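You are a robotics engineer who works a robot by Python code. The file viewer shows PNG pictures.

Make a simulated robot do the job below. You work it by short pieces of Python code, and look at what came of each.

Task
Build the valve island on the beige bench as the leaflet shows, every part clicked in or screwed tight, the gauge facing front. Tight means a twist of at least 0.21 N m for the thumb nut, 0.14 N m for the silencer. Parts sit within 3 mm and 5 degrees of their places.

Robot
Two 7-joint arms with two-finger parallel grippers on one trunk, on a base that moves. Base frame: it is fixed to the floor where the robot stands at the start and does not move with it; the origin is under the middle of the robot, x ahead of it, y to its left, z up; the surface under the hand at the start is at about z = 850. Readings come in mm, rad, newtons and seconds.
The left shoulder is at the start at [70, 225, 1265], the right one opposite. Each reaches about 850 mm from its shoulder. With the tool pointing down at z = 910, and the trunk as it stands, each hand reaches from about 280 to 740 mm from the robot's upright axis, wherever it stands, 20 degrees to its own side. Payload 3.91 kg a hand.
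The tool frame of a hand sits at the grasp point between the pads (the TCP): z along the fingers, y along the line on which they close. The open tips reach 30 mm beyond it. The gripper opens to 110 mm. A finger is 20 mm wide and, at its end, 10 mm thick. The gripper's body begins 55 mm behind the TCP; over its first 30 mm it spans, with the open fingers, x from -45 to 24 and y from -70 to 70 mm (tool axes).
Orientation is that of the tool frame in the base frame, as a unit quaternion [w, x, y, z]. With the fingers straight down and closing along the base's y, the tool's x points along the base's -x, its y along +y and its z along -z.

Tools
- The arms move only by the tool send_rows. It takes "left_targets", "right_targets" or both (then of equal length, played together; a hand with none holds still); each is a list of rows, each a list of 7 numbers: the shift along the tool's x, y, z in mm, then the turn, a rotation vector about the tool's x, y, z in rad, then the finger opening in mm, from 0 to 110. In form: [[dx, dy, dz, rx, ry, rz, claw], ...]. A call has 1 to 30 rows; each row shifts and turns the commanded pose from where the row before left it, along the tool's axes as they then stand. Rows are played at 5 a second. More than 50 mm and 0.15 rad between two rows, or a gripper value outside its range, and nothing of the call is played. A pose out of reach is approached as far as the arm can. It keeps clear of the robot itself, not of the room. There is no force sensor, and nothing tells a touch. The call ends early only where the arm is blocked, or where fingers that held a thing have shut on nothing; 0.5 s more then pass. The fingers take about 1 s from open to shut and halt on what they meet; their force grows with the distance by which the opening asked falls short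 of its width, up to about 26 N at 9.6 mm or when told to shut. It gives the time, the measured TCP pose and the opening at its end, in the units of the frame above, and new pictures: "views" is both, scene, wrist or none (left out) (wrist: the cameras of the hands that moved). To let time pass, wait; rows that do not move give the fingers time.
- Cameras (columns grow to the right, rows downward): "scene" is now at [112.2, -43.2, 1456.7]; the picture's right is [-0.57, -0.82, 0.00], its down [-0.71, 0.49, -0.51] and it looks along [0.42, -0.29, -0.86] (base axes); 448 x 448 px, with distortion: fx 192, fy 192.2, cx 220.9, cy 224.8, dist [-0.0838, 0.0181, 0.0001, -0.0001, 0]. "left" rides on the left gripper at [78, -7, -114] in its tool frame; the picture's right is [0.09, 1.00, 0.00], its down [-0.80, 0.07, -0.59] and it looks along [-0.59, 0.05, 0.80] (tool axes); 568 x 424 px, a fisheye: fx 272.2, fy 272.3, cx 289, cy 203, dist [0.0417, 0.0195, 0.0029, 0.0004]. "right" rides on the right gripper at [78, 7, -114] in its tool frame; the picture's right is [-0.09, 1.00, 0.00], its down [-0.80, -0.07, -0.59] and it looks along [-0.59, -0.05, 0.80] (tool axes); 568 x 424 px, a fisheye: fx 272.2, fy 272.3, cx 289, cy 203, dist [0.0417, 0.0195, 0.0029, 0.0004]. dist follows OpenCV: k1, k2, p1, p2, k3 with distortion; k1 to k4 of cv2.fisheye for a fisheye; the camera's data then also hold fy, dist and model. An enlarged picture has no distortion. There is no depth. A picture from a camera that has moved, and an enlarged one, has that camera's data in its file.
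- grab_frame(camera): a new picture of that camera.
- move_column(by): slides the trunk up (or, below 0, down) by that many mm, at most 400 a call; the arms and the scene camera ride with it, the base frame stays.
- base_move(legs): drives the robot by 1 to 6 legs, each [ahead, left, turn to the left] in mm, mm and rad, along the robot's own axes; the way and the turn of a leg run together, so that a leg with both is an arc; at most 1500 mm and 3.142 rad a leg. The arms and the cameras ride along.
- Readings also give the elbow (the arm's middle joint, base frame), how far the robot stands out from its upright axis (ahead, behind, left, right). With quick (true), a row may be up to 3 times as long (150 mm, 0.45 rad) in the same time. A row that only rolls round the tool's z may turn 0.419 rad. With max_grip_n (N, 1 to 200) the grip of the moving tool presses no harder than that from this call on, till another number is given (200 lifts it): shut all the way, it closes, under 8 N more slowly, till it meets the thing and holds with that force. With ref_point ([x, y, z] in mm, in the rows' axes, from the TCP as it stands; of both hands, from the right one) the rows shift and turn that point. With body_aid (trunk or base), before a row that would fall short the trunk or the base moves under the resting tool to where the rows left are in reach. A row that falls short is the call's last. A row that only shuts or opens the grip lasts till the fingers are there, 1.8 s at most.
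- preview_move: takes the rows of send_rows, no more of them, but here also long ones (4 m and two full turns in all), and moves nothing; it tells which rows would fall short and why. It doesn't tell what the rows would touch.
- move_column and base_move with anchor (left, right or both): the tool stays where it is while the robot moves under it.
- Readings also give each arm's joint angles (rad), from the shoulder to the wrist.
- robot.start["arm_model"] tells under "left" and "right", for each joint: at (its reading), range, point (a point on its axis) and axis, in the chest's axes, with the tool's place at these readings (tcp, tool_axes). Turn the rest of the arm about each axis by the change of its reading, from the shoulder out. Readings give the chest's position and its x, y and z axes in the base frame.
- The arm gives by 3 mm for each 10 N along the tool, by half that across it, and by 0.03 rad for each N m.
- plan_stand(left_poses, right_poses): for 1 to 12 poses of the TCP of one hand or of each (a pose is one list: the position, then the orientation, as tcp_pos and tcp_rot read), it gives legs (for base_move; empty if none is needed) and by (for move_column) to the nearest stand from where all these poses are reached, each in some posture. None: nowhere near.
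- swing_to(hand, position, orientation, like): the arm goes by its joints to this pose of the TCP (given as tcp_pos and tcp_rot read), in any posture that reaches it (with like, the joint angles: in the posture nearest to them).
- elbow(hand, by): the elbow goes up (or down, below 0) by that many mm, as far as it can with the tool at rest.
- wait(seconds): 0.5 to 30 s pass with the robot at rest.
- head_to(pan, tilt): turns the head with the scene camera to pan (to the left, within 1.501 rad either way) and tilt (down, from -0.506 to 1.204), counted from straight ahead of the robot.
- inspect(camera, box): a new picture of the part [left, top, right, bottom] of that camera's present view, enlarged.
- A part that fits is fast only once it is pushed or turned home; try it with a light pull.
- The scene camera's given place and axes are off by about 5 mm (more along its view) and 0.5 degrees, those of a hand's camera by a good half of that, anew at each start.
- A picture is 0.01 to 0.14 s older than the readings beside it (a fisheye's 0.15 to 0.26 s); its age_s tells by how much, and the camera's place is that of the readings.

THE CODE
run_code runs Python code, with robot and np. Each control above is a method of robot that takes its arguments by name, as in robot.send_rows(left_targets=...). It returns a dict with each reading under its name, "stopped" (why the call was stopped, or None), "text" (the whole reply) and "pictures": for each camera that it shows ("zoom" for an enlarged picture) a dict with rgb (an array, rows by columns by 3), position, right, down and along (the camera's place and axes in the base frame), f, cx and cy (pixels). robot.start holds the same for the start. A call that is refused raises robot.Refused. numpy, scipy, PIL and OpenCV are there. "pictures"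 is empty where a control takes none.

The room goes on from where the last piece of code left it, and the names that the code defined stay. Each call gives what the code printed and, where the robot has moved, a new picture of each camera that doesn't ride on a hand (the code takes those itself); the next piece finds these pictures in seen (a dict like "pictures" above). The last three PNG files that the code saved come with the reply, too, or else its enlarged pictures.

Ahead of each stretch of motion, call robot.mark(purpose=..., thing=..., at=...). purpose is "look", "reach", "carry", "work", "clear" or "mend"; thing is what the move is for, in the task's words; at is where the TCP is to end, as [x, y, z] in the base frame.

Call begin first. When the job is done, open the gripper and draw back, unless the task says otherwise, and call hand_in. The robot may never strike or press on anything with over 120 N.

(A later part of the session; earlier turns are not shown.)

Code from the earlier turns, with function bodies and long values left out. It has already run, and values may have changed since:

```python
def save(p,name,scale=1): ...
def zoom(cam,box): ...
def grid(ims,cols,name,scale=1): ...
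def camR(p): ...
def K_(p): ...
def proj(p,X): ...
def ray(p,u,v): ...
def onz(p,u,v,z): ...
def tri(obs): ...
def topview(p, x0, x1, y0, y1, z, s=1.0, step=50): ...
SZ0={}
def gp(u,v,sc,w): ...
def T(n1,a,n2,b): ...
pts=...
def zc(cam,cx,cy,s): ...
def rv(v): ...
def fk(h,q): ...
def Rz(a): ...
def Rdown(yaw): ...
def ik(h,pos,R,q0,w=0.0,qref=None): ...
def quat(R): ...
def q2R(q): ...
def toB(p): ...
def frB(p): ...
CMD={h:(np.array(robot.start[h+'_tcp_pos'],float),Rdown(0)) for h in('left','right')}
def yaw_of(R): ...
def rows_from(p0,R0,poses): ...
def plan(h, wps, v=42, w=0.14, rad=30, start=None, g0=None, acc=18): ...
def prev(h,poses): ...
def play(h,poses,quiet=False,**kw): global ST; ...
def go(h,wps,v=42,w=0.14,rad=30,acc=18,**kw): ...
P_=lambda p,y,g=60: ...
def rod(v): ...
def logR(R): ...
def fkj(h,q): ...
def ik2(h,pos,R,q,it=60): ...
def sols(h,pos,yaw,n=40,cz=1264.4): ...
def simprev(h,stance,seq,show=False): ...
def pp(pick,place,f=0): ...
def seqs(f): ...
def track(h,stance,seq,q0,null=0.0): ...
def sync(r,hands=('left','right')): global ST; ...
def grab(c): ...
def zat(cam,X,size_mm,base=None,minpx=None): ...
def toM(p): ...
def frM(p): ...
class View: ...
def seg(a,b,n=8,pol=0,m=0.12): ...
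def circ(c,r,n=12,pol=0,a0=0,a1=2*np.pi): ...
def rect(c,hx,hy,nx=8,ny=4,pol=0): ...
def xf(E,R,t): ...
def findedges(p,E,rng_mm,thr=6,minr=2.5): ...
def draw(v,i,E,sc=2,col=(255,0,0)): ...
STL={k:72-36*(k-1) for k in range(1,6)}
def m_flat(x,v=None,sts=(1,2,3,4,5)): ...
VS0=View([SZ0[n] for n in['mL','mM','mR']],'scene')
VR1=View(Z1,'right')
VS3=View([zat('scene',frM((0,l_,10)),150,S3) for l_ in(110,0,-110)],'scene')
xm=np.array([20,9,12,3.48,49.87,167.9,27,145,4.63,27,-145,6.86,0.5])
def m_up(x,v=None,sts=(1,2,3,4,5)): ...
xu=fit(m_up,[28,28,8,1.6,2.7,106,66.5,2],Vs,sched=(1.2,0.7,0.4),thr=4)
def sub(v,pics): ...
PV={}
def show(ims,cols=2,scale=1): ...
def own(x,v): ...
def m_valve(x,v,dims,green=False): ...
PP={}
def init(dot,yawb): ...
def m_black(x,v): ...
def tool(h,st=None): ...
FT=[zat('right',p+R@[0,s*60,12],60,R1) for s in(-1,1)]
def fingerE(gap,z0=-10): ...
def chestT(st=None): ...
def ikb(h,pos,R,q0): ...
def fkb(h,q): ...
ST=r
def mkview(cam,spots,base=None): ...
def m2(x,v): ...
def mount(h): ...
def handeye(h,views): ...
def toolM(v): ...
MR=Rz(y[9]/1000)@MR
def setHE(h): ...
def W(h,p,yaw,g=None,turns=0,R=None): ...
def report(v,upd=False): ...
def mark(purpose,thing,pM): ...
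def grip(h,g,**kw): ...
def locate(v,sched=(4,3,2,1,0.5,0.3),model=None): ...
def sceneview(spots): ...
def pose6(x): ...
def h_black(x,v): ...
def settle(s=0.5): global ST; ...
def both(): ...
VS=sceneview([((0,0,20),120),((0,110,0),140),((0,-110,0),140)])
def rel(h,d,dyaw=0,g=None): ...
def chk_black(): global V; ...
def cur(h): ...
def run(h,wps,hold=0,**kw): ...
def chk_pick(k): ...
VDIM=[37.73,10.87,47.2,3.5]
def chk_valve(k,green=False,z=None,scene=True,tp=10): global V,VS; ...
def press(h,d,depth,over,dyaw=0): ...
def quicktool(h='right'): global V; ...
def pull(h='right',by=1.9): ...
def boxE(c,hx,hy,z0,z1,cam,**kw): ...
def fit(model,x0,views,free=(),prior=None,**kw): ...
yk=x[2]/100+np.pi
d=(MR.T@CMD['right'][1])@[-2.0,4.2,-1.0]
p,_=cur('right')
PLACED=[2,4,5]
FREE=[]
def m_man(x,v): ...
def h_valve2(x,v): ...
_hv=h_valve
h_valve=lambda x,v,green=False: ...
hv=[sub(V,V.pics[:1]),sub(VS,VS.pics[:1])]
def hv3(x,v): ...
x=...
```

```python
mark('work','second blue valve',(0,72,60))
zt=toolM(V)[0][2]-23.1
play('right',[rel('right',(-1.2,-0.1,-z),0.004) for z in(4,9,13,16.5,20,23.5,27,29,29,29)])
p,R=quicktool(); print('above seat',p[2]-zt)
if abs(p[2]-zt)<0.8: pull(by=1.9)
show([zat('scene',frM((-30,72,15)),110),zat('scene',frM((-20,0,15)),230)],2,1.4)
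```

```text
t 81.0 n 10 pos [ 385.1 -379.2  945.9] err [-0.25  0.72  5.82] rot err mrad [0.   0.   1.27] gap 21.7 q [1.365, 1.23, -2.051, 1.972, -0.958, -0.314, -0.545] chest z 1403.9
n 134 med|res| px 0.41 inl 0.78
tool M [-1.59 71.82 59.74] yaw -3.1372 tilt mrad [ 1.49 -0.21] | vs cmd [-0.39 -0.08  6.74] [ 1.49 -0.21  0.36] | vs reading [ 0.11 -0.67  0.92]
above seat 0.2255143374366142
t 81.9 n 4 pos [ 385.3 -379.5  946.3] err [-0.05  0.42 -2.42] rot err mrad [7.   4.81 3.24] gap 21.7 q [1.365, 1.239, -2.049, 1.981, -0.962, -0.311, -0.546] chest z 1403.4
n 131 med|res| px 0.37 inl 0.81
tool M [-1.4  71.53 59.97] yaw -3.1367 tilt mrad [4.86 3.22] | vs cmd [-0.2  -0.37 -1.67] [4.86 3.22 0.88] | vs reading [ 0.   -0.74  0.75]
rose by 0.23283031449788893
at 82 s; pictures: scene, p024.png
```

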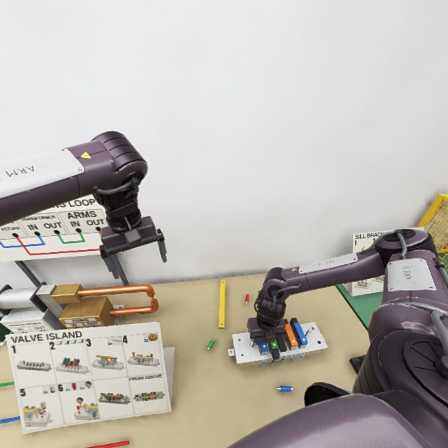

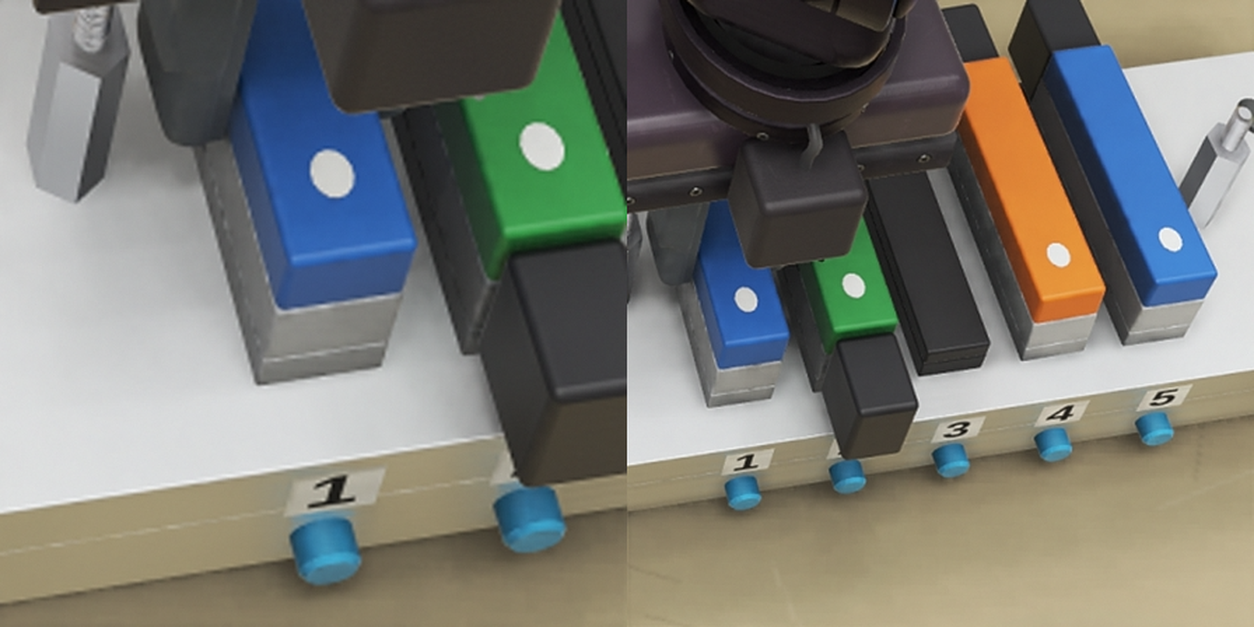

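```python
PLACED=[1,2,4,5]
bv=[sub(VR1,[PV['bar1'][0].pics[0],PV['bar2'][0].pics[0],FT[1]]),sub(VS3,[PV['bar1'][1].pics[0],PV['bar2'][1].pics[0]]),sub(VS0,[SZ0['bar']])]
h1,e1=tri([(bv[0].pic(2),1006-568,78),(bv[2].pic(0),*gp(827,1527,1.2,448))]); h2,e2=tri([(bv[0].pic(2),702-568,447),(bv[2].pic(0),*gp(797,1148,1.2,448))]); print(h1,h2,e1,e2,np.linalg.norm(h1-h2))
def m_bar(x,v):
    R,t,c=own(x,v); hx,hy,z0,z1,hd,hr=x[3:]
    return xf(np.vstack([boxE((0,0),hx,hy,z0,z1,c,n=(30,8,3)),circ((hd,0,z1),hr,14,1),circ((-hd,0,z1),hr,14,1)]),R,t)
c=(h1+h2)/2; PP['bar']=fit(m_bar,[c[0],c[1],100*np.arctan2(*(h2-h1)[1::-1]),119,11,-40,-30,106,3.8],bv,sched=(3,2,1,0.6)); print(PP['bar'],fit.sd)
def m_nut(x,v): return np.vstack([circ((x[0],x[1],x[2]),x[3],30),circ((x[0],x[1],x[2]),x[4],14,1)])
c=toM(pts['n1'][0]-[2.5,0,3.5]); PP['nut1']=fit(m_nut,[*c,15,3.3],PV['nut1'],sched=(3,2,1,0.6),thr=4); print(PP['nut1'],fit.sd)
show([draw(bv[0],2,m_bar(PP['bar'],bv[0]),1),draw(bv[1],0,m_bar(PP['bar'],bv[1]),1),draw(PV['nut1'][0],0,m_nut(PP['nut1'],0),1),draw(PV['nut1'][1],0,m_nut(PP['nut1'],0),1)],2,1.1)
```

```text
[110.77 200.17 -30.02] [319.73 166.83 -29.81] [0.40317605812861695, 0.40317605812859675] [0.30143212156229837, 0.30143212156226007] 211.6036628898038
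n 389 med|res| px 0.38 inl 0.78
[215.55 183.82 -15.77 119.87  10.93 -40.85 -30.95 106.01   3.69] [0.03 0.03 0.03 0.04 0.03 0.09 0.06 0.04 0.03]
n 169 med|res| px 0.30 inl 0.80
[ 237.27 -118.14  -24.1    13.74    3.32] [0.05 0.02 0.08 0.02 0.03]
at 82 s; pictures: p025.png
```

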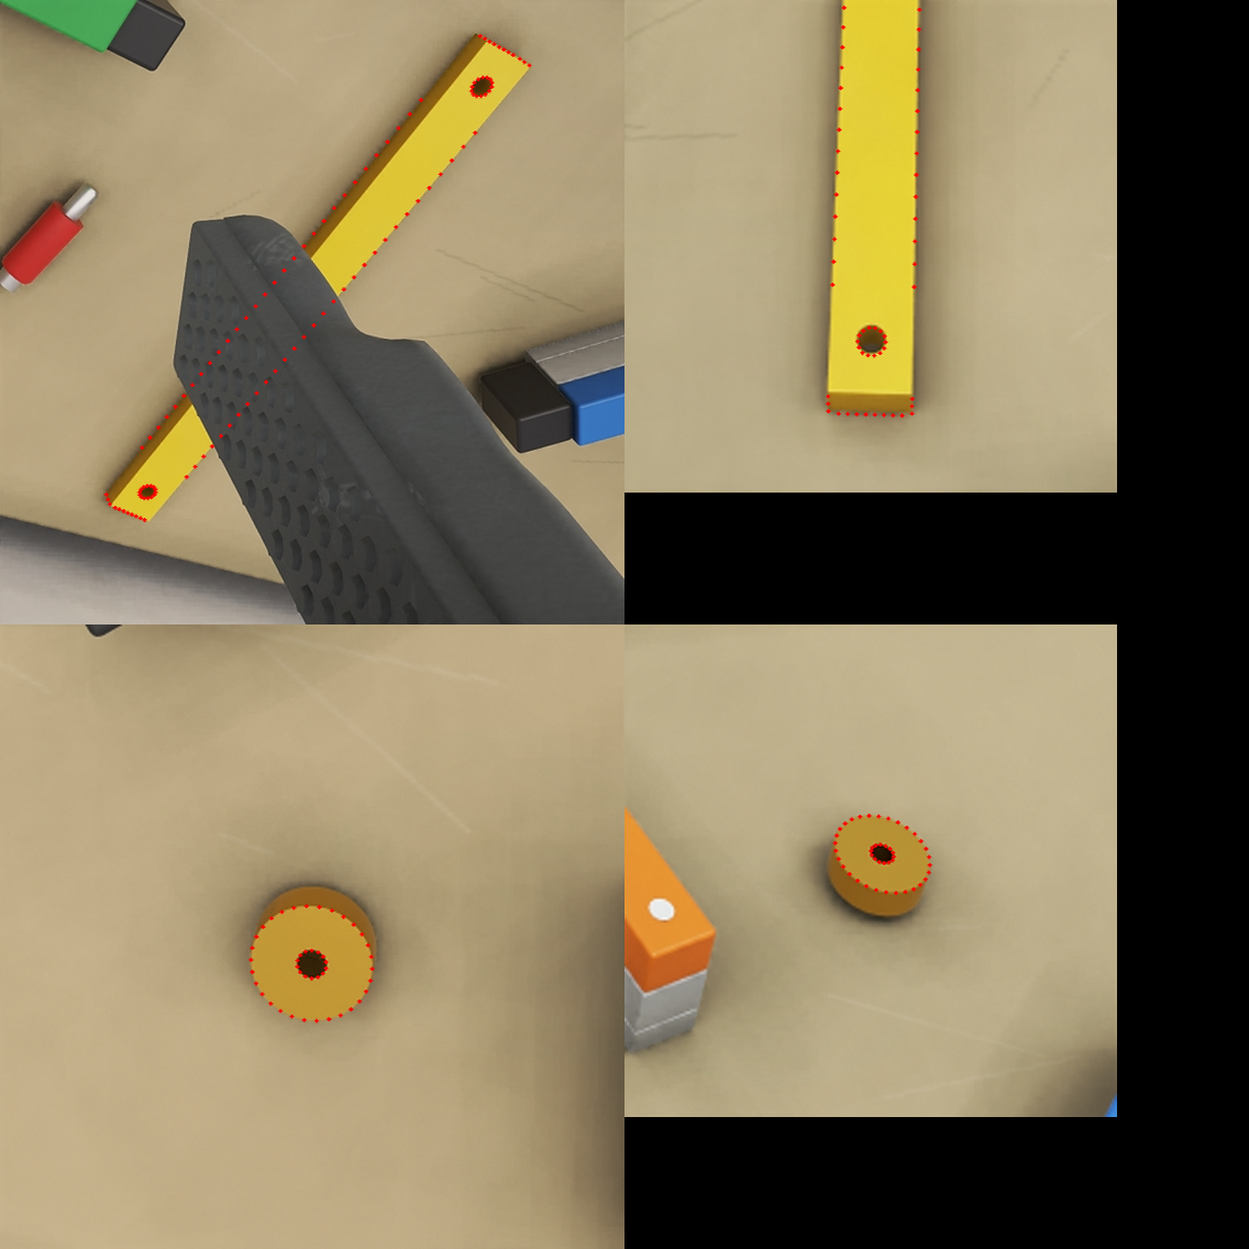

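```python
x=PP['bar']; pk=np.array([x[0],x[1],-3.]); yk=x[2]/100+np.pi
wps=[W('right',(-1.2,71.9,112),np.pi,26.5),W('right',(pk[0],pk[1],65),yk,44),W('right',pk,yk,44)]
t=prev('right',plan('right',wps+[W('right',pk-[0,0,6],yk),W('right',(pk[0],pk[1],120),yk),W('right',(0,0,125),np.pi/2),W('right',(0,0,72),np.pi/2)])); print(t)
if 'every' in t:
    mark('clear','second blue valve',(0,72,105))
    play('right',[rel('right',(0,0,-1.7),g=26.5)])
    mark('reach','yellow bar',pk-[0,0,5])
    run('right',wps,hold=2,acc=14,rad=22)
    v=mkview('right',[((x[0],x[1],-35),110),((x[0]+85,x[1]-13,-35),90)]); p,R=toolM(v); print(p)
    BD=[119.9,10.95,-40,-30,106,3.7]
    def h_bar(x,v):
        R,t=pose6(x); c=(v.t-t)@R
        return xf(np.vstack([boxE((0,0),119.9,10.95,0.1,9.9,c,n=(50,10,3)),circ((106,0,10),3.7,20,1),circ((-106,0,10),3.7,20,1)]),R,t)
    xx=fit(h_bar,[x[0],x[1],-40,0,0,x[2]],[v],sched=(4,3,2,1,0.5),prior=lambda x:x[3:5]*30); print(xx,fit.sd,'in tool',(xx[:3]-p)@R,xx[5]/100+np.pi-yaw_of(R))
    show([v.base,draw(v,0,h_bar(xx,v),1),draw(v,1,h_bar(xx,v),1)],3,1)
```

```text
every row is in reach
t 83.2 n 1 pos [ 385.8 -379.6  947.8] err [0.45 0.32 0.78] rot err mrad [0.   0.   3.24] gap 26.5 q [1.365, 1.239, -2.047, 1.984, -0.958, -0.319, -0.545] chest z 1405.0
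t 86.3 n 13 pos [ 629.4 -355.2  883.9] err [ 1.46 -0.9  -0.18] rot err mrad [ 2.81 -4.9   3.28] gap 43.4 q [1.229, 0.433, -1.957, 0.728, -0.972, 0.157, -0.634] chest z 1405.4
[216.43 184.38  -4.22]
n 121 med|res| px 0.19 inl 1.00
[235.14 182.14 -40.12  -0.    -0.   -15.6 ] [49.54  7.79  0.13  0.02  0.02  0.03] in tool [18.7  -0.56 35.96] 0.001080709696555271
at 86 s; pictures: scene, p026.png
```

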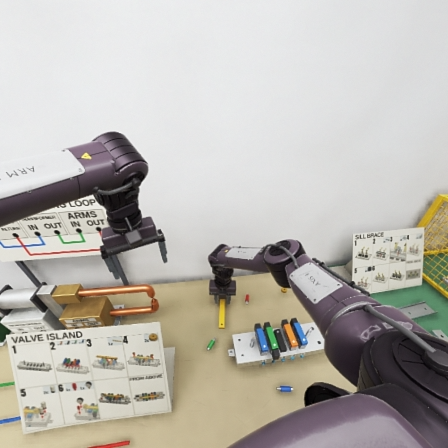

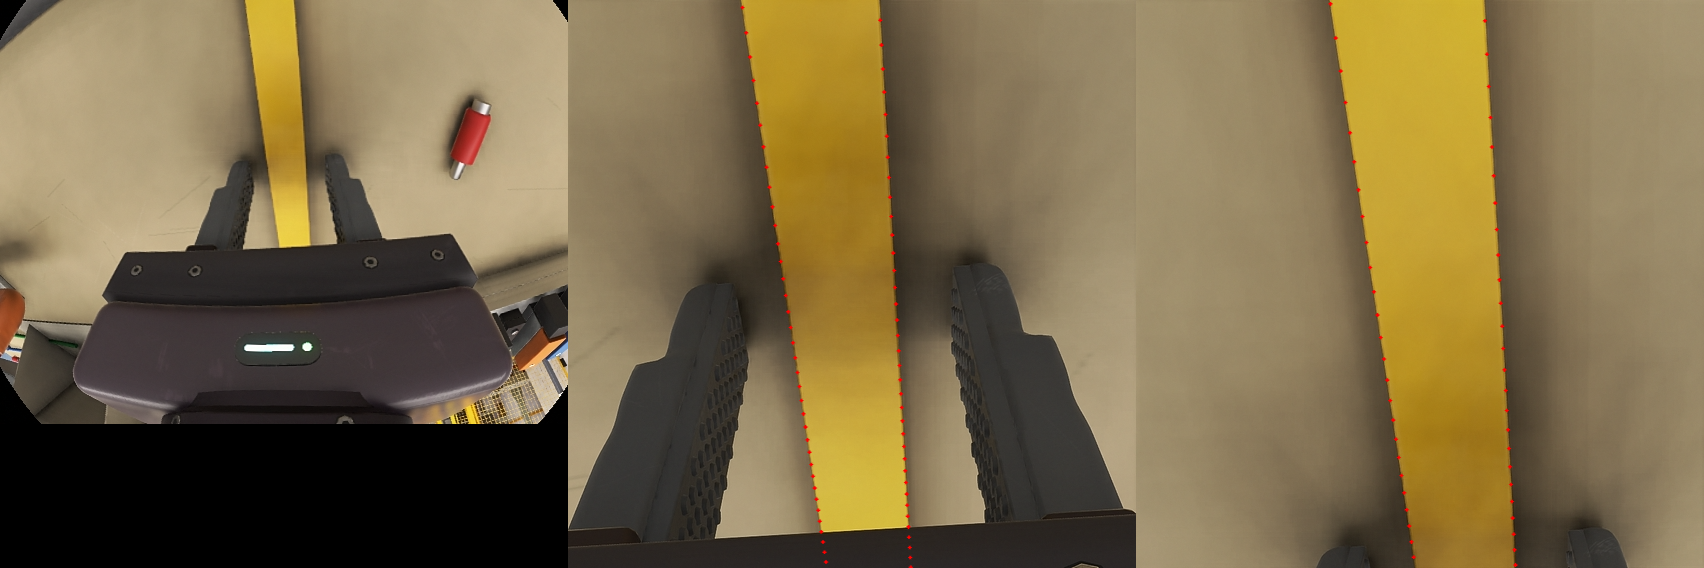

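```python
d=(MR.T@CMD['right'][1])@[-0.7,-0.5,4.6]
play('right',[rel('right',d,g=36),rel('right',d,g=0)])
mark('carry','yellow bar',(0,0,78))
p,_=cur('right')
run('right',[W('right',(p[0],p[1],128),yk),W('right',(0,0,128),np.pi/2),W('right',(0,0,108),np.pi/2)],acc=11,rad=35,v=38,w=0.125); settle(0.8)
def chk_bar(x0):
    global V,VS
    V=mkview('right',[((0,0,50),110),((0,-60,50),110),((40,-70,0),110),((-40,-70,0),110)]); V.pics+= [zoom('right',[150,0,400,30])]
    locate(V); report(V)
    VS=sceneview([((0,106,x0[2]),70),((0,-106,x0[2]),70),((0,115,0),140),((0,-115,0),140),((-20,0,20),160)]); locate(VS)
    vs=[sub(V,[V.pics[i] for i in(0,1,4)]),sub(VS,VS.pics[:2])]
    x=fit(h_bar,x0,vs,sched=(3,2,1,0.5,0.3),prior=lambda x:np.r_[x[4]*10,x[3]*0.3]); R,t=pose6(x); print(x,fit.sd,'holes',R@[106,0,0]+t,R@[-106,0,0]+t)
    E=lambda v:np.vstack([h_bar(x,v),m_man(0,v)])
    show([draw(vs[0],1,E(V),1),draw(vs[0],2,E(V),1),draw(vs[1],0,E(VS),1),draw(vs[1],1,E(VS),1)],2,1.1); return x
xb=chk_bar([0,0,76.5,0,0,157.08])
```

```text
t 87.2 n 2 pos [ 627.2 -353.9  880.2] err [-0.39 -0.39  0.72] rot err mrad [0.52 1.93 0.82] gap 21.3 q [1.222, 0.417, -1.962, 0.703, -0.972, 0.168, -0.639] chest z 1405.5
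t 91.3 n 18 pos [ 359.4 -447.3  995.7] err [-0.97  0.06  0.62] rot err mrad [-0.61  4.43  1.6 ] gap 21.4 q [1.255, 1.55, -1.787, 2.072, -1.098, -0.255, 0.831] chest z 1404.8
n 225 med|res| px 0.21 inl 0.95
tool M [ -0.51  -0.8  109.7 ] yaw 1.5755 tilt mrad [4.2  5.13] | vs cmd [-0.51 -0.8   1.7 ] [4.21 5.12 4.68] | vs reading [ 0.38 -0.94  1.29]
n 252 med|res| px 0.26 inl 0.83
n 250 med|res| px 0.27 inl 0.84
[ -0.52  -0.93  76.23  -0.98   0.   157.53] [0.02 0.03 0.09 0.08 0.05 0.03] holes [ -1.   105.06  75.19] [  -0.05 -106.93   77.26]
at 92 s; pictures: scene, p027.png
```

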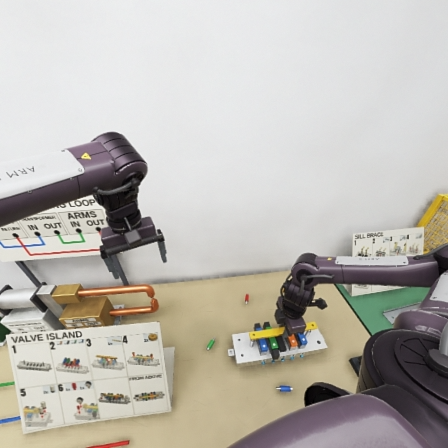

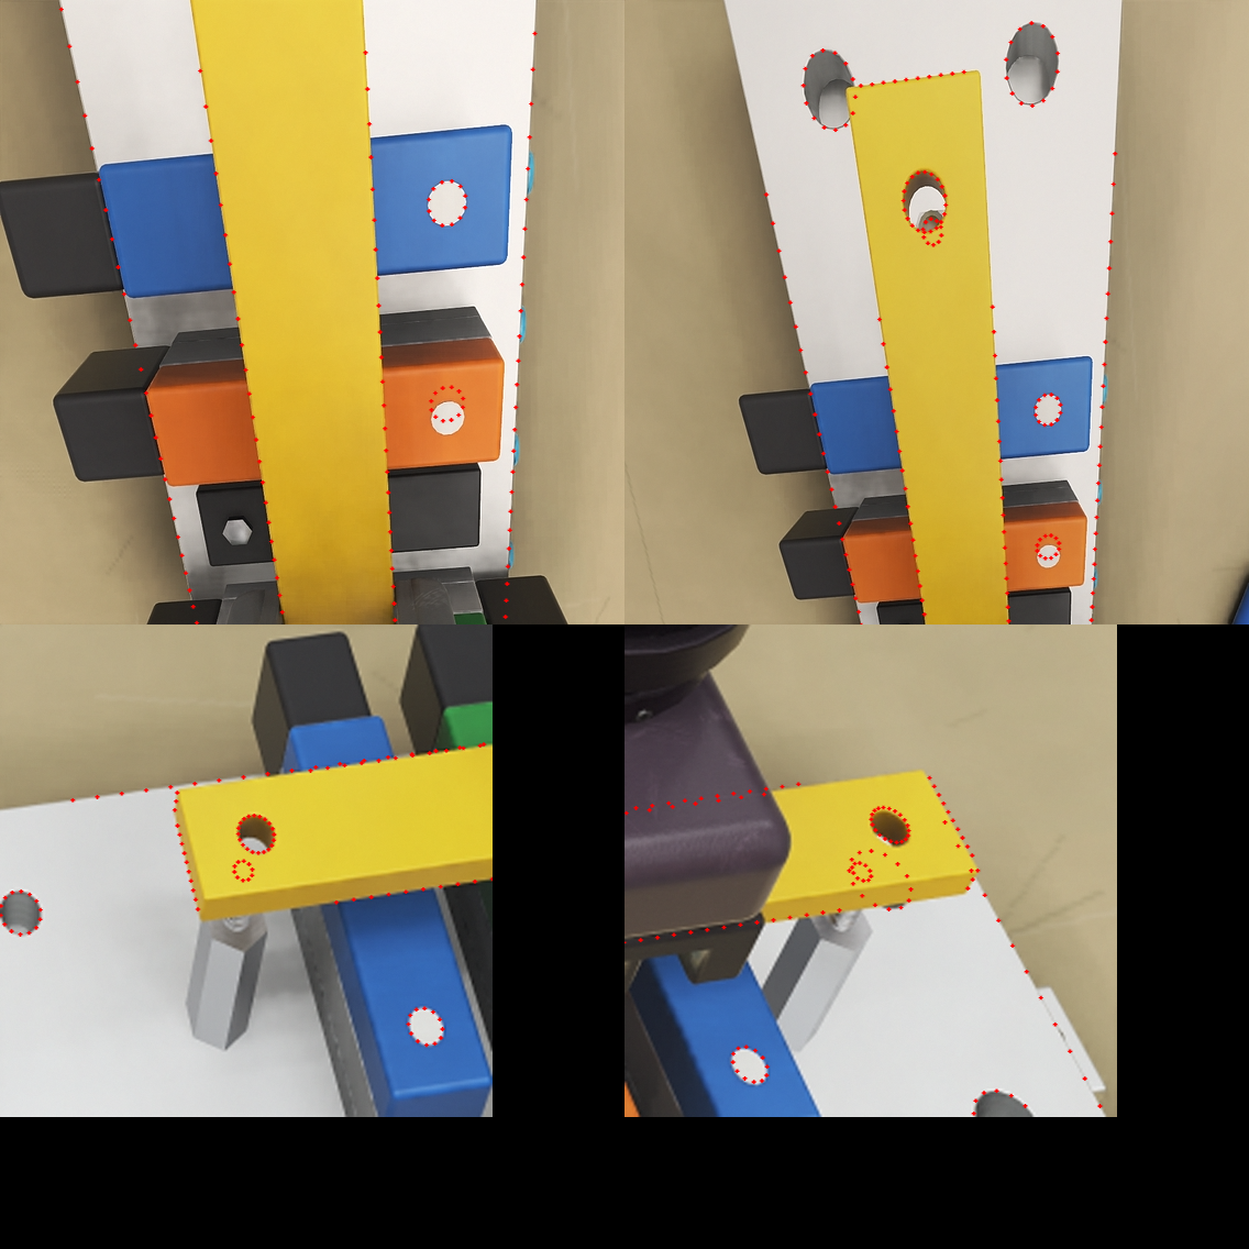

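```python
VS2=sceneview([((-10,-54,20),130),((-10,54,20),130)]); VS2.R,VS2.t=VS.R.copy(),VS.t.copy()
def allv(v): return np.vstack([_hv(np.array([0,STL[k],0,0,0,0]),v,k==2) for k in PLACED]+[h_black(np.zeros(6),v)])
show([draw(VS2,0,allv(VS2),1),draw(VS2,1,allv(VS2),1),draw(V,1,allv(V),1),draw(V,0,allv(V),1)],2,1.4)
```

```text
at 92 s; pictures: p028.png
```

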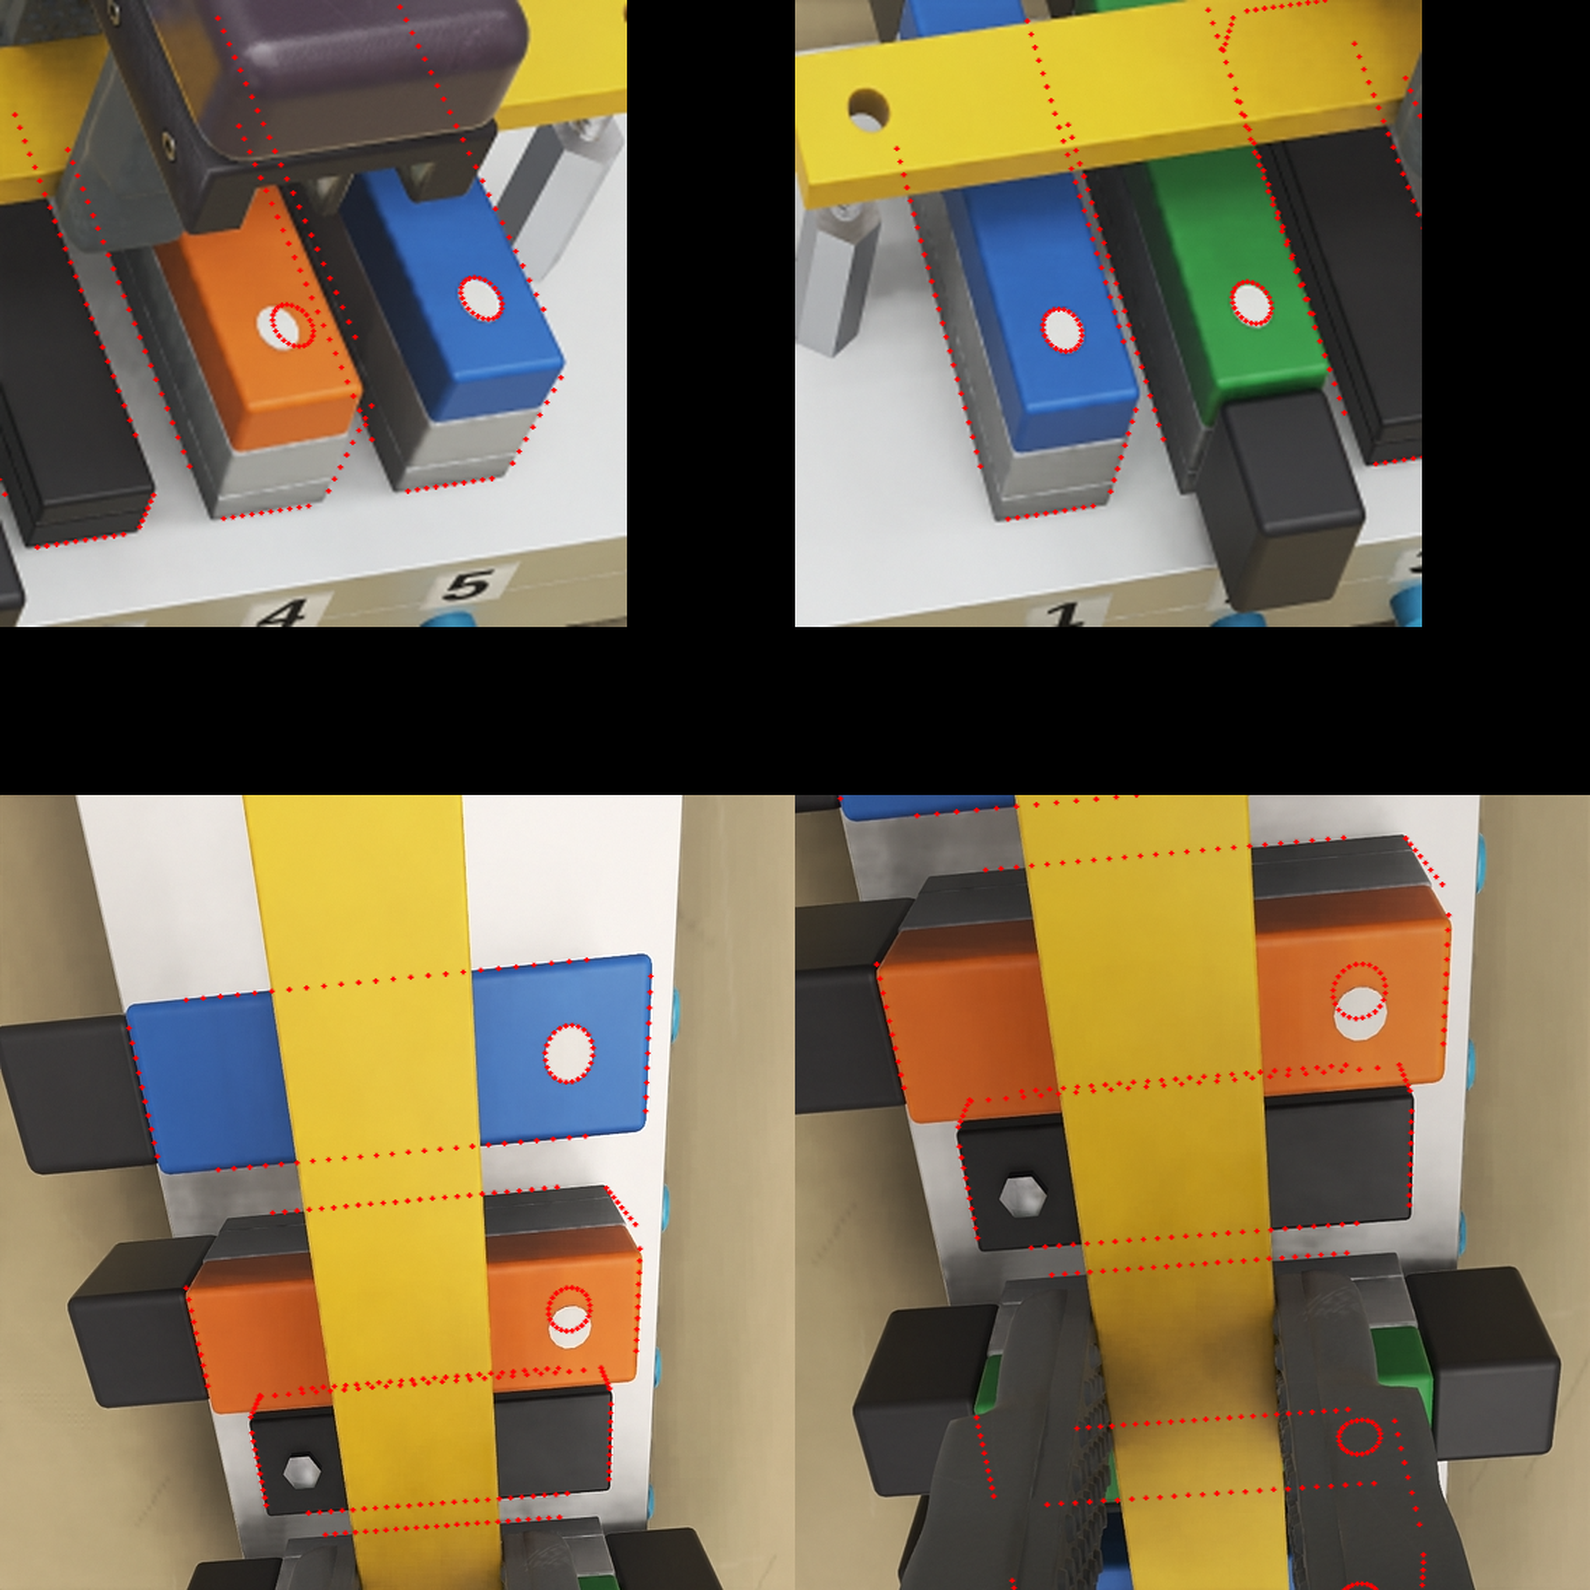

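```python
vs=[sub(V,V.pics[:2]),VS2]
for k in PLACED:
    x=fit(lambda x,v:_hv(x,v,k==2),[0,STL[k],0.6 if k==4 else 0,-6 if k==4 else 0,0,0],vs,sched=(1,0.6,0.4),prior=lambda x:np.r_[x[4]*5,x[2]*2],verbose=False); print(k,x-[0,STL[k],0,0,0,0],fit.sd)
mark('mend','yellow bar (set down to reseat the orange valve)',(170,0,-8))
run('right',[W('right',(172,0,108),np.pi/2),W('right',(170,0,0),np.pi/2)],acc=11,rad=70,v=38)
play('right',[rel('right',(0,0,-z)) for z in(5,8.6,8.6)])
show([grab('right'),zat('scene',frM((170,0,-30)),300)],2,1.2)
```

```text
1 [-0.23  0.22  0.05  0.57  0.19  0.48] [0.1  0.07 0.26 0.12 0.14 0.15]
2 [-0.8   0.13  0.74 -0.38 -0.02 -0.29] [0.07 0.03 0.07 0.13 0.1  0.14]
4 [-0.02 -0.01  0.51 -6.17 -0.28 -0.08] [0.04 0.04 0.05 0.09 0.11 0.08]
5 [ 0.15  0.14 -0.39  0.13 -0.42 -0.11] [0.05 0.12 0.06 0.26 0.12 0.08]
t 94.5 n 10 pos [ 518.  -509.4  887.7] err [-0.78 -0.34  0.62] rot err mrad [2.17 3.91 4.38] gap 21.4 q [1.175, 0.981, -1.857, 1.147, -0.92, 0.037, 0.579] chest z 1404.1
t 95.3 n 3 pos [ 519.3 -509.   881. ] err [0.52 0.06 2.52] rot err mrad [0.52 2.78 4.38] gap 21.4 q [1.157, 0.965, -1.857, 1.122, -0.902, 0.042, 0.574] chest z 1404.1
at 95 s; pictures: scene, p029.png
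```

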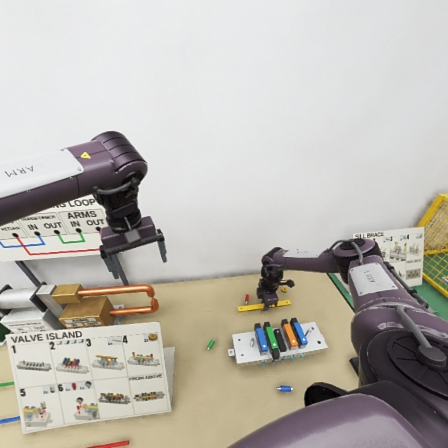

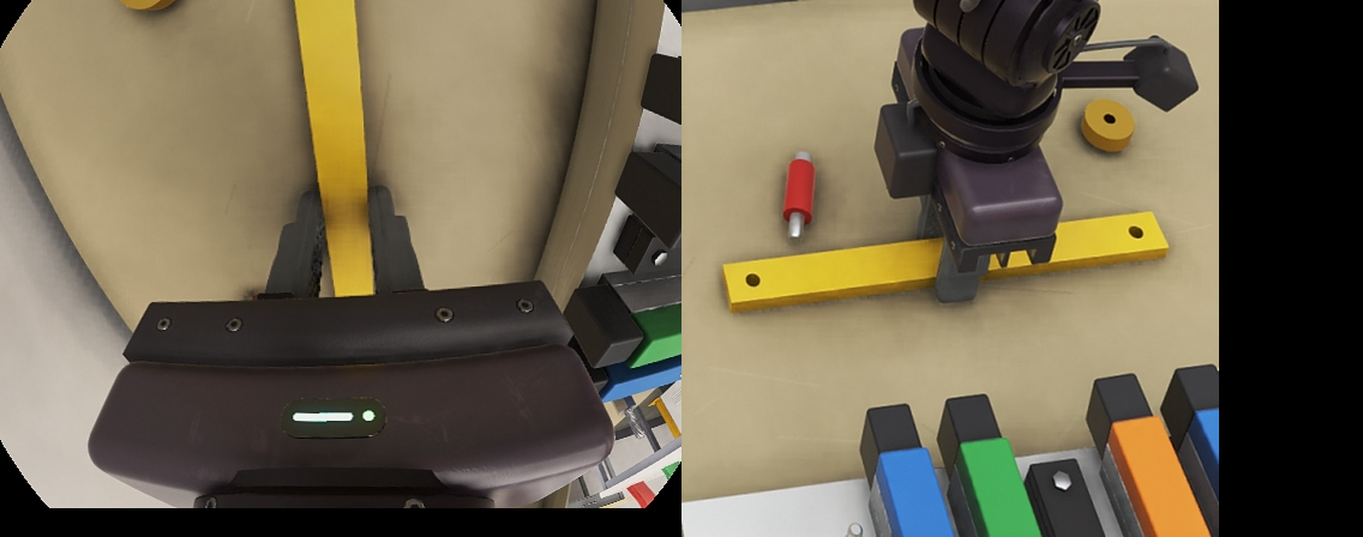

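```python
play('right',[rel('right',(0,0,2.2),g=34)]); BARCMD=(CMD['right'][0].copy(),CMD['right'][1].copy())
mark('mend','orange valve',(0,-33,65))
run('right',[W('right',(170,0,105),np.pi/2,30),W('right',(0,-32.5,105),0,30),W('right',(0,-32.5,84),0,30)],acc=11,rad=40,v=38); settle(0.6)
PLACED=[1,2,5]
def look_orange(r0=-6,z=0.5,ks=(4,5)):
    global V
    V=mkview('right',[((0,-50,35),115),((0,54,0),100),((0,125,0),110),((0,-125,0),110)]); locate(V); report(V); v=sub(V,V.pics[:1]); E=[]
    for k in ks:
        x=fit(lambda x,v:_hv(x,v),[0,STL[k],z if k==4 else 0,r0 if k==4 else 0,0,0],[v],sched=(2,1,0.6,0.4),prior=lambda x:np.r_[x[4]*5],verbose=False); print(k,x-[0,STL[k],0,0,0,0]); E.append(_hv(x,v))
    show([draw(v,0,np.vstack(E),1)],1,1.3)
look_orange()
```

```text
t 96.1 n 1 pos [ 518.7 -508.5  881.6] err [-0.08  0.56  0.92] rot err mrad [2.17 3.91 1.6 ] gap 34.4 q [1.161, 0.969, -1.855, 1.126, -0.908, 0.042, 0.574] chest z 1404.1
t 100.7 n 18 pos [ 350.1 -478.5  971.8] err [ 1.52 -0.86  0.72] rot err mrad [-1.97  0.37 -0.62] gap 30.6 q [1.126, 1.583, -1.754, 1.991, -0.981, -0.243, 2.279] chest z 1405.4
n 221 med|res| px 0.26 inl 0.78
tool M [  0.83 -32.93  84.68] yaw -0.0012 tilt mrad [ 0.81 -4.32] | vs cmd [ 0.83 -0.43  0.68] [ 0.82 -4.32 -1.18] | vs reading [-0.55 -0.25 -0.14]
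4 [-0.32 -0.18  1.03 -6.64 -0.28 -0.2 ]
5 [-0.09  0.1  -0.6  -0.   -0.02 -0.23]
at 101 s; pictures: scene, p030.png
```

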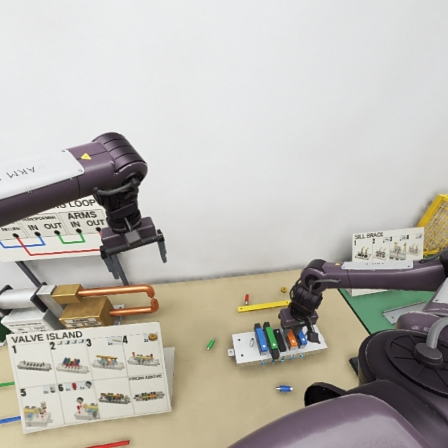

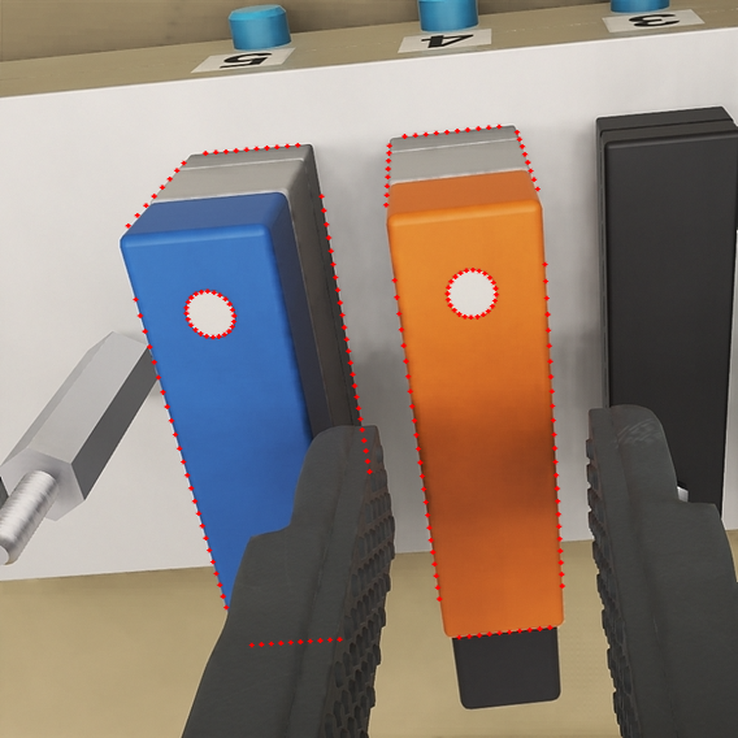

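```python
play('right',[rel('right',(-0.6,0.2,-z)) for z in(5,11,16,20,20)],quiet=True)
play('right',[rel('right',(0,-1.2,0),g=0)])
play('right',[rel('right',(0,-y_,0)) for y_ in(1.2,2.1,2.1,2.1)])
look_orange(-1,0.3)
```

```text
t 103.4 n 1 pos [ 348.4 -479.1  950.8] err [ 0.74 -0.75 -0.28] rot err mrad [-1.6   2.33 -0.62] gap 21.7 q [1.086, 1.545, -1.778, 1.948, -0.916, -0.253, 2.264] chest z 1405.4
t 104.2 n 4 pos [ 348.  -480.6  951.6] err [ 1.11 -0.29  0.52] rot err mrad [ 0.    0.   -0.62] gap 21.2 q [1.084, 1.55, -1.778, 1.944, -0.911, -0.246, 2.255] chest z 1405.4
n 212 med|res| px 0.35 inl 0.82
tool M [  0.23 -35.12  63.87] yaw -0.0003 tilt mrad [4.47 2.98] | vs cmd [ 0.83  0.48 -0.13] [ 4.47  2.98 -0.34] | vs reading [-0.3   0.35 -0.64]
4 [-0.25 -0.02  0.9  -2.4   0.08 -0.11]
5 [-0.18  0.16  0.07 -0.25  0.07  0.02]
at 104 s; pictures: scene, p031.png
```

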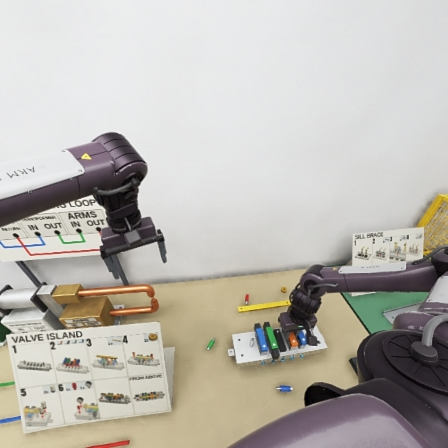

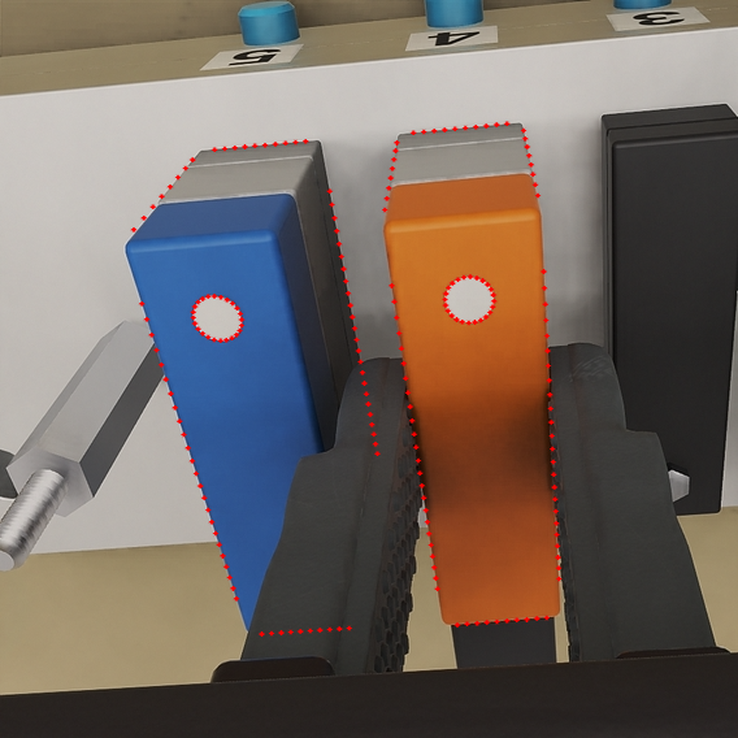

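```python
play('right',[rel('right',(0,-0.3,z)) for z in(1.2,2.2,2.2,2.2)])
look_orange(-1.5,1.5)
```

```text
t 105.1 n 4 pos [ 347.9 -481.   951.8] err [ 1.11 -0.41 -1.48] rot err mrad [ 4.67  3.19 -0.62] gap 21.4 q [1.084, 1.552, -1.777, 1.948, -0.915, -0.246, 2.257] chest z 1405.5
n 210 med|res| px 0.26 inl 0.82
tool M [ -0.04 -35.43  64.17] yaw -0.0004 tilt mrad [ 4.58 -1.47] | vs cmd [ 0.56  0.47 -2.03] [ 4.58 -1.47 -0.38] | vs reading [-0.62  0.45 -0.55]
4 [-0.25  0.12  1.02 -1.25 -0.31 -0.13]
5 [-0.09  0.16 -0.47 -0.04 -0.14 -0.22]
at 105 s; pictures: scene, p032.png
```

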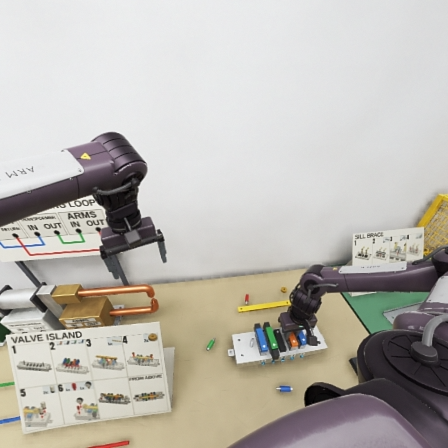

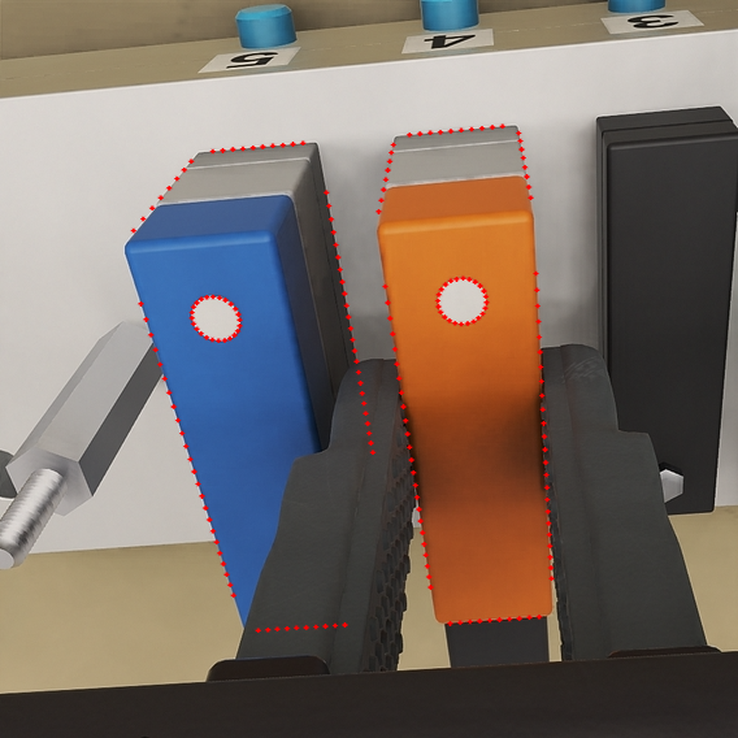

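```python
play('right',[rel('right',(0,-0.4,-z)) for z in(3,6.5,10,10,10)])
look_orange(0,0.2)
pull(by=1.9)
look_orange(0,0.2)
```

```text
t 106.2 n 5 pos [ 347.  -480.8  950.6] err [0.36 0.16 7.32] rot err mrad [ 1.97 -0.37 -0.62] gap 21.4 q [1.079, 1.545, -1.775, 1.934, -0.906, -0.241, 2.25] chest z 1405.5
n 213 med|res| px 0.34 inl 0.81
tool M [  0.18 -35.79  63.34] yaw -0.0010 tilt mrad [5.01 1.84] | vs cmd [0.78 0.51 7.14] [ 5.01  1.84 -0.96] | vs reading [ 0.5   0.23 -0.18]
4 [-0.22  0.01  0.22 -0.57  0.01 -0.14]
5 [-0.2   0.16  0.22 -0.31  0.06  0.05]
t 107.1 n 4 pos [ 347.  -481.   950.7] err [ 0.36 -0.04 -1.62] rot err mrad [ 3.93 -0.74 -0.62] gap 21.3 q [1.077, 1.553, -1.772, 1.946, -0.908, -0.244, 2.251] chest z 1405.2
n 199 med|res| px 0.31 inl 0.79
tool M [  0.19 -36.1   63.39] yaw -0.0004 tilt mrad [8.33 2.04] | vs cmd [ 0.79  0.2  -1.85] [ 8.33  2.04 -0.39] | vs reading [ 0.44  0.11 -0.23]
rose by 0.045066058214629834
n 213 med|res| px 0.34 inl 0.82
tool M [  0.28 -36.08  63.39] yaw -0.0004 tilt mrad [8.26 3.59] | vs cmd [ 0.88  0.22 -1.85] [ 8.26  3.59 -0.41] | vs reading [ 0.53  0.12 -0.23]
4 [-0.25  0.    0.29 -0.13  0.17 -0.09]
5 [-0.21  0.19  0.1  -0.24  0.08  0.03]
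at 107 s; pictures: scene, p033.png, p034.png
```

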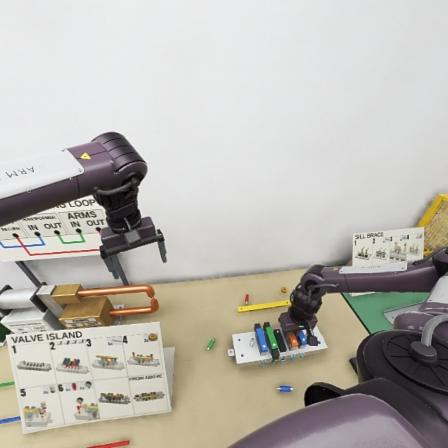

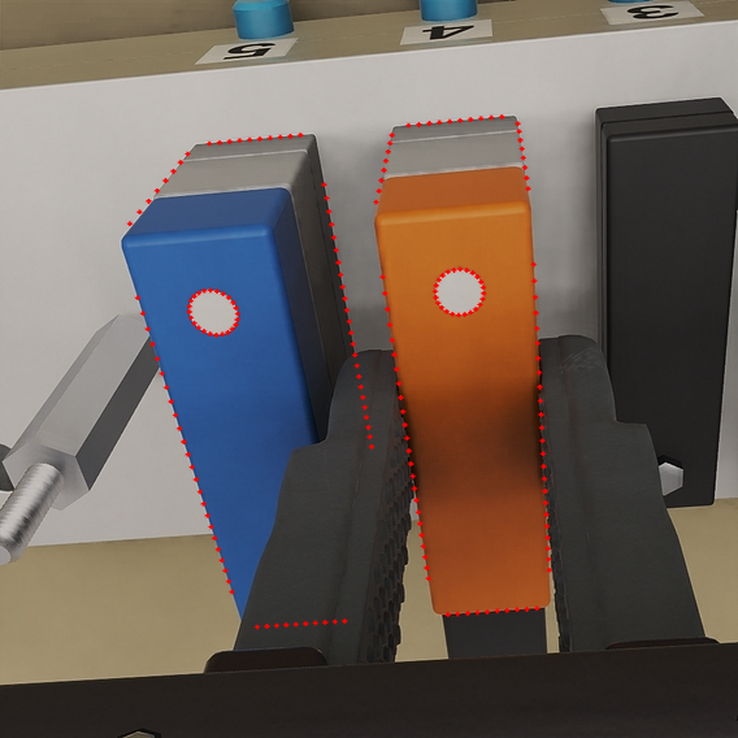

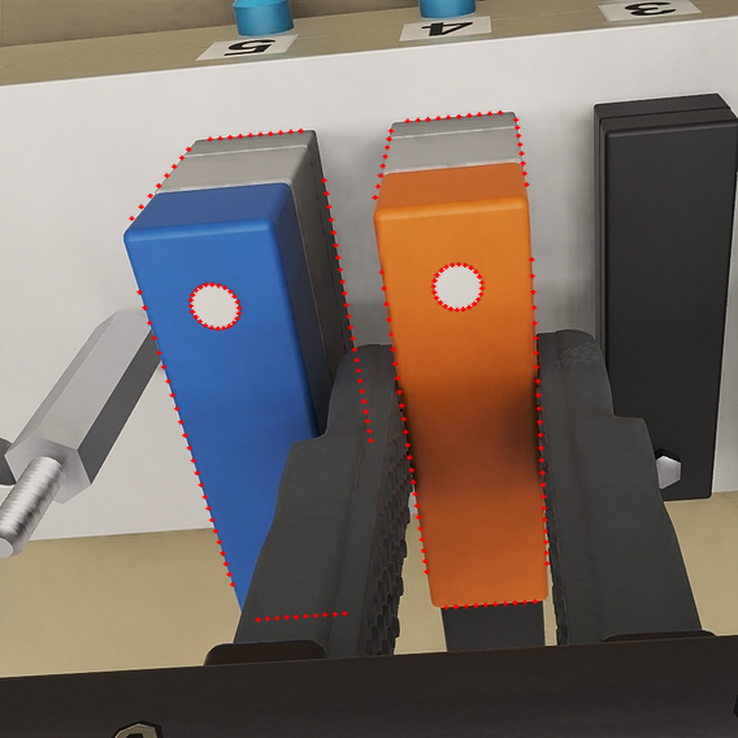

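```python
mark('clear','orange valve',(0,-36,85))
play('right',[rel('right',(0,0.3,-1.7),g=25)])
play('right',[rel('right',(0,0.3,z)) for z in(3,8,14,21,21)])
look_orange(0,0.2)
```

```text
t 108.4 n 1 pos [ 346.9 -480.2  951.6] err [0.15 0.48 0.98] rot err mrad [ 3.93 -0.74 -0.62] gap 25.0 q [1.077, 1.555, -1.77, 1.946, -0.911, -0.243, 2.251] chest z 1404.8
t 109.6 n 5 pos [ 346.9 -481.   972.3] err [ 0.04 -0.6   0.68] rot err mrad [ 3.93 -0.74 -0.62] gap 25.0 q [1.101, 1.597, -1.733, 1.993, -0.974, -0.232, 2.267] chest z 1404.8
n 212 med|res| px 0.31 inl 0.86
tool M [ -0.96 -35.72  82.51] yaw -0.0015 tilt mrad [5.78 1.19] | vs cmd [-0.36 -0.02 -2.03] [ 5.78  1.2  -1.48] | vs reading [-0.61  0.52 -2.71]
4 [-0.32  0.24  0.55 -0.02  0.13 -0.12]
5 [-0.18  0.38  0.    0.89  0.01 -0.17]
at 110 s; pictures: scene, p035.png
```

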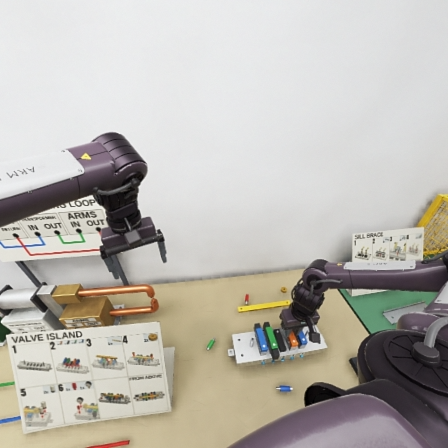

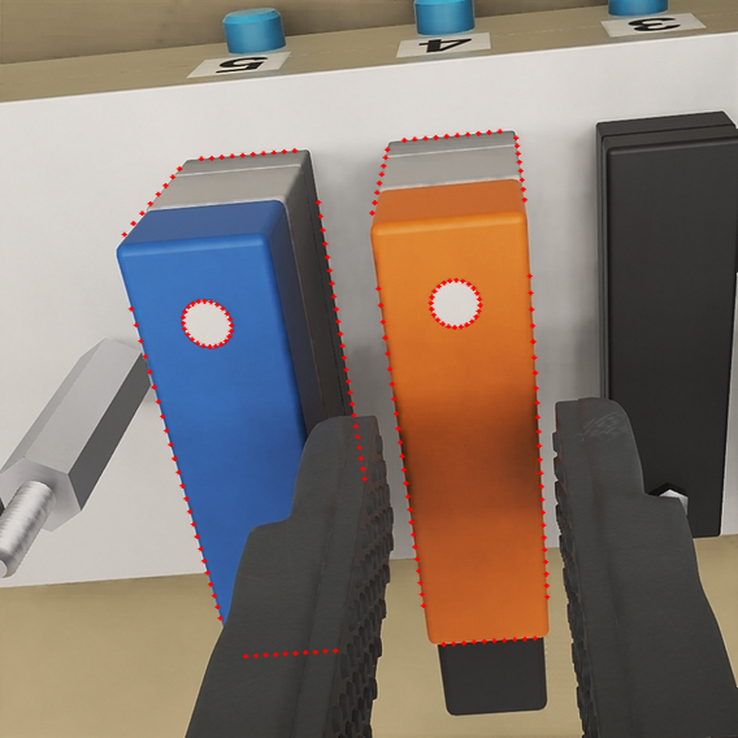

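```python
PLACED=[1,2,4,5]
VS=sceneview([((170,90,-35),90),((170,-90,-35),90),((0,115,0),140),((0,-115,0),140),((-20,0,20),160)]); locate(VS)
xx=fit(h_bar,[170,0,-40,0,0,157.5],[sub(VS,VS.pics[:2])],sched=(3,2,1,0.5),prior=lambda x:np.r_[x[3:5],x[2]+40]*30); print(xx)
pk=np.array([xx[0],xx[1],-4.]); yk=xx[5]/100
mark('reach','yellow bar',pk-[0,0,3])
run('right',[W('right',(20,-32,105),0.15,32),W('right',(pk[0],pk[1],95),yk,42),W('right',pk,yk,42)],acc=11,rad=40,v=38,hold=2)
v=mkview('right',[((xx[0],xx[1],-35),110)]); p,R=toolM(v)
x2=fit(h_bar,xx,[v],sched=(4,3,2,1,0.5),prior=lambda x:np.r_[x[3:5]*30,x[1]-xx[1]]); print('in tool',(x2[:3]-p)@R,x2[5]/100-yaw_of(R)); show([v.base],1)
```

```text
n 208 med|res| px 0.26 inl 0.89
n 148 med|res| px 0.22 inl 1.00
[169.22  -0.84 -40.    -0.01  -0.   157.48]
t 113.7 n 19 pos [ 516.8 -509.1  881.5] err [-0.95  0.46 -1.58] rot err mrad [1.65 1.13 0.39] gap 42.1 q [1.178, 0.976, -1.885, 1.147, -0.892, 0.042, 0.592] chest z 1402.8
n 74 med|res| px 0.11 inl 0.99
in tool [ 1.03 -0.76 35.56] -0.000927304862198719
at 114 s; pictures: scene, p036.png
```

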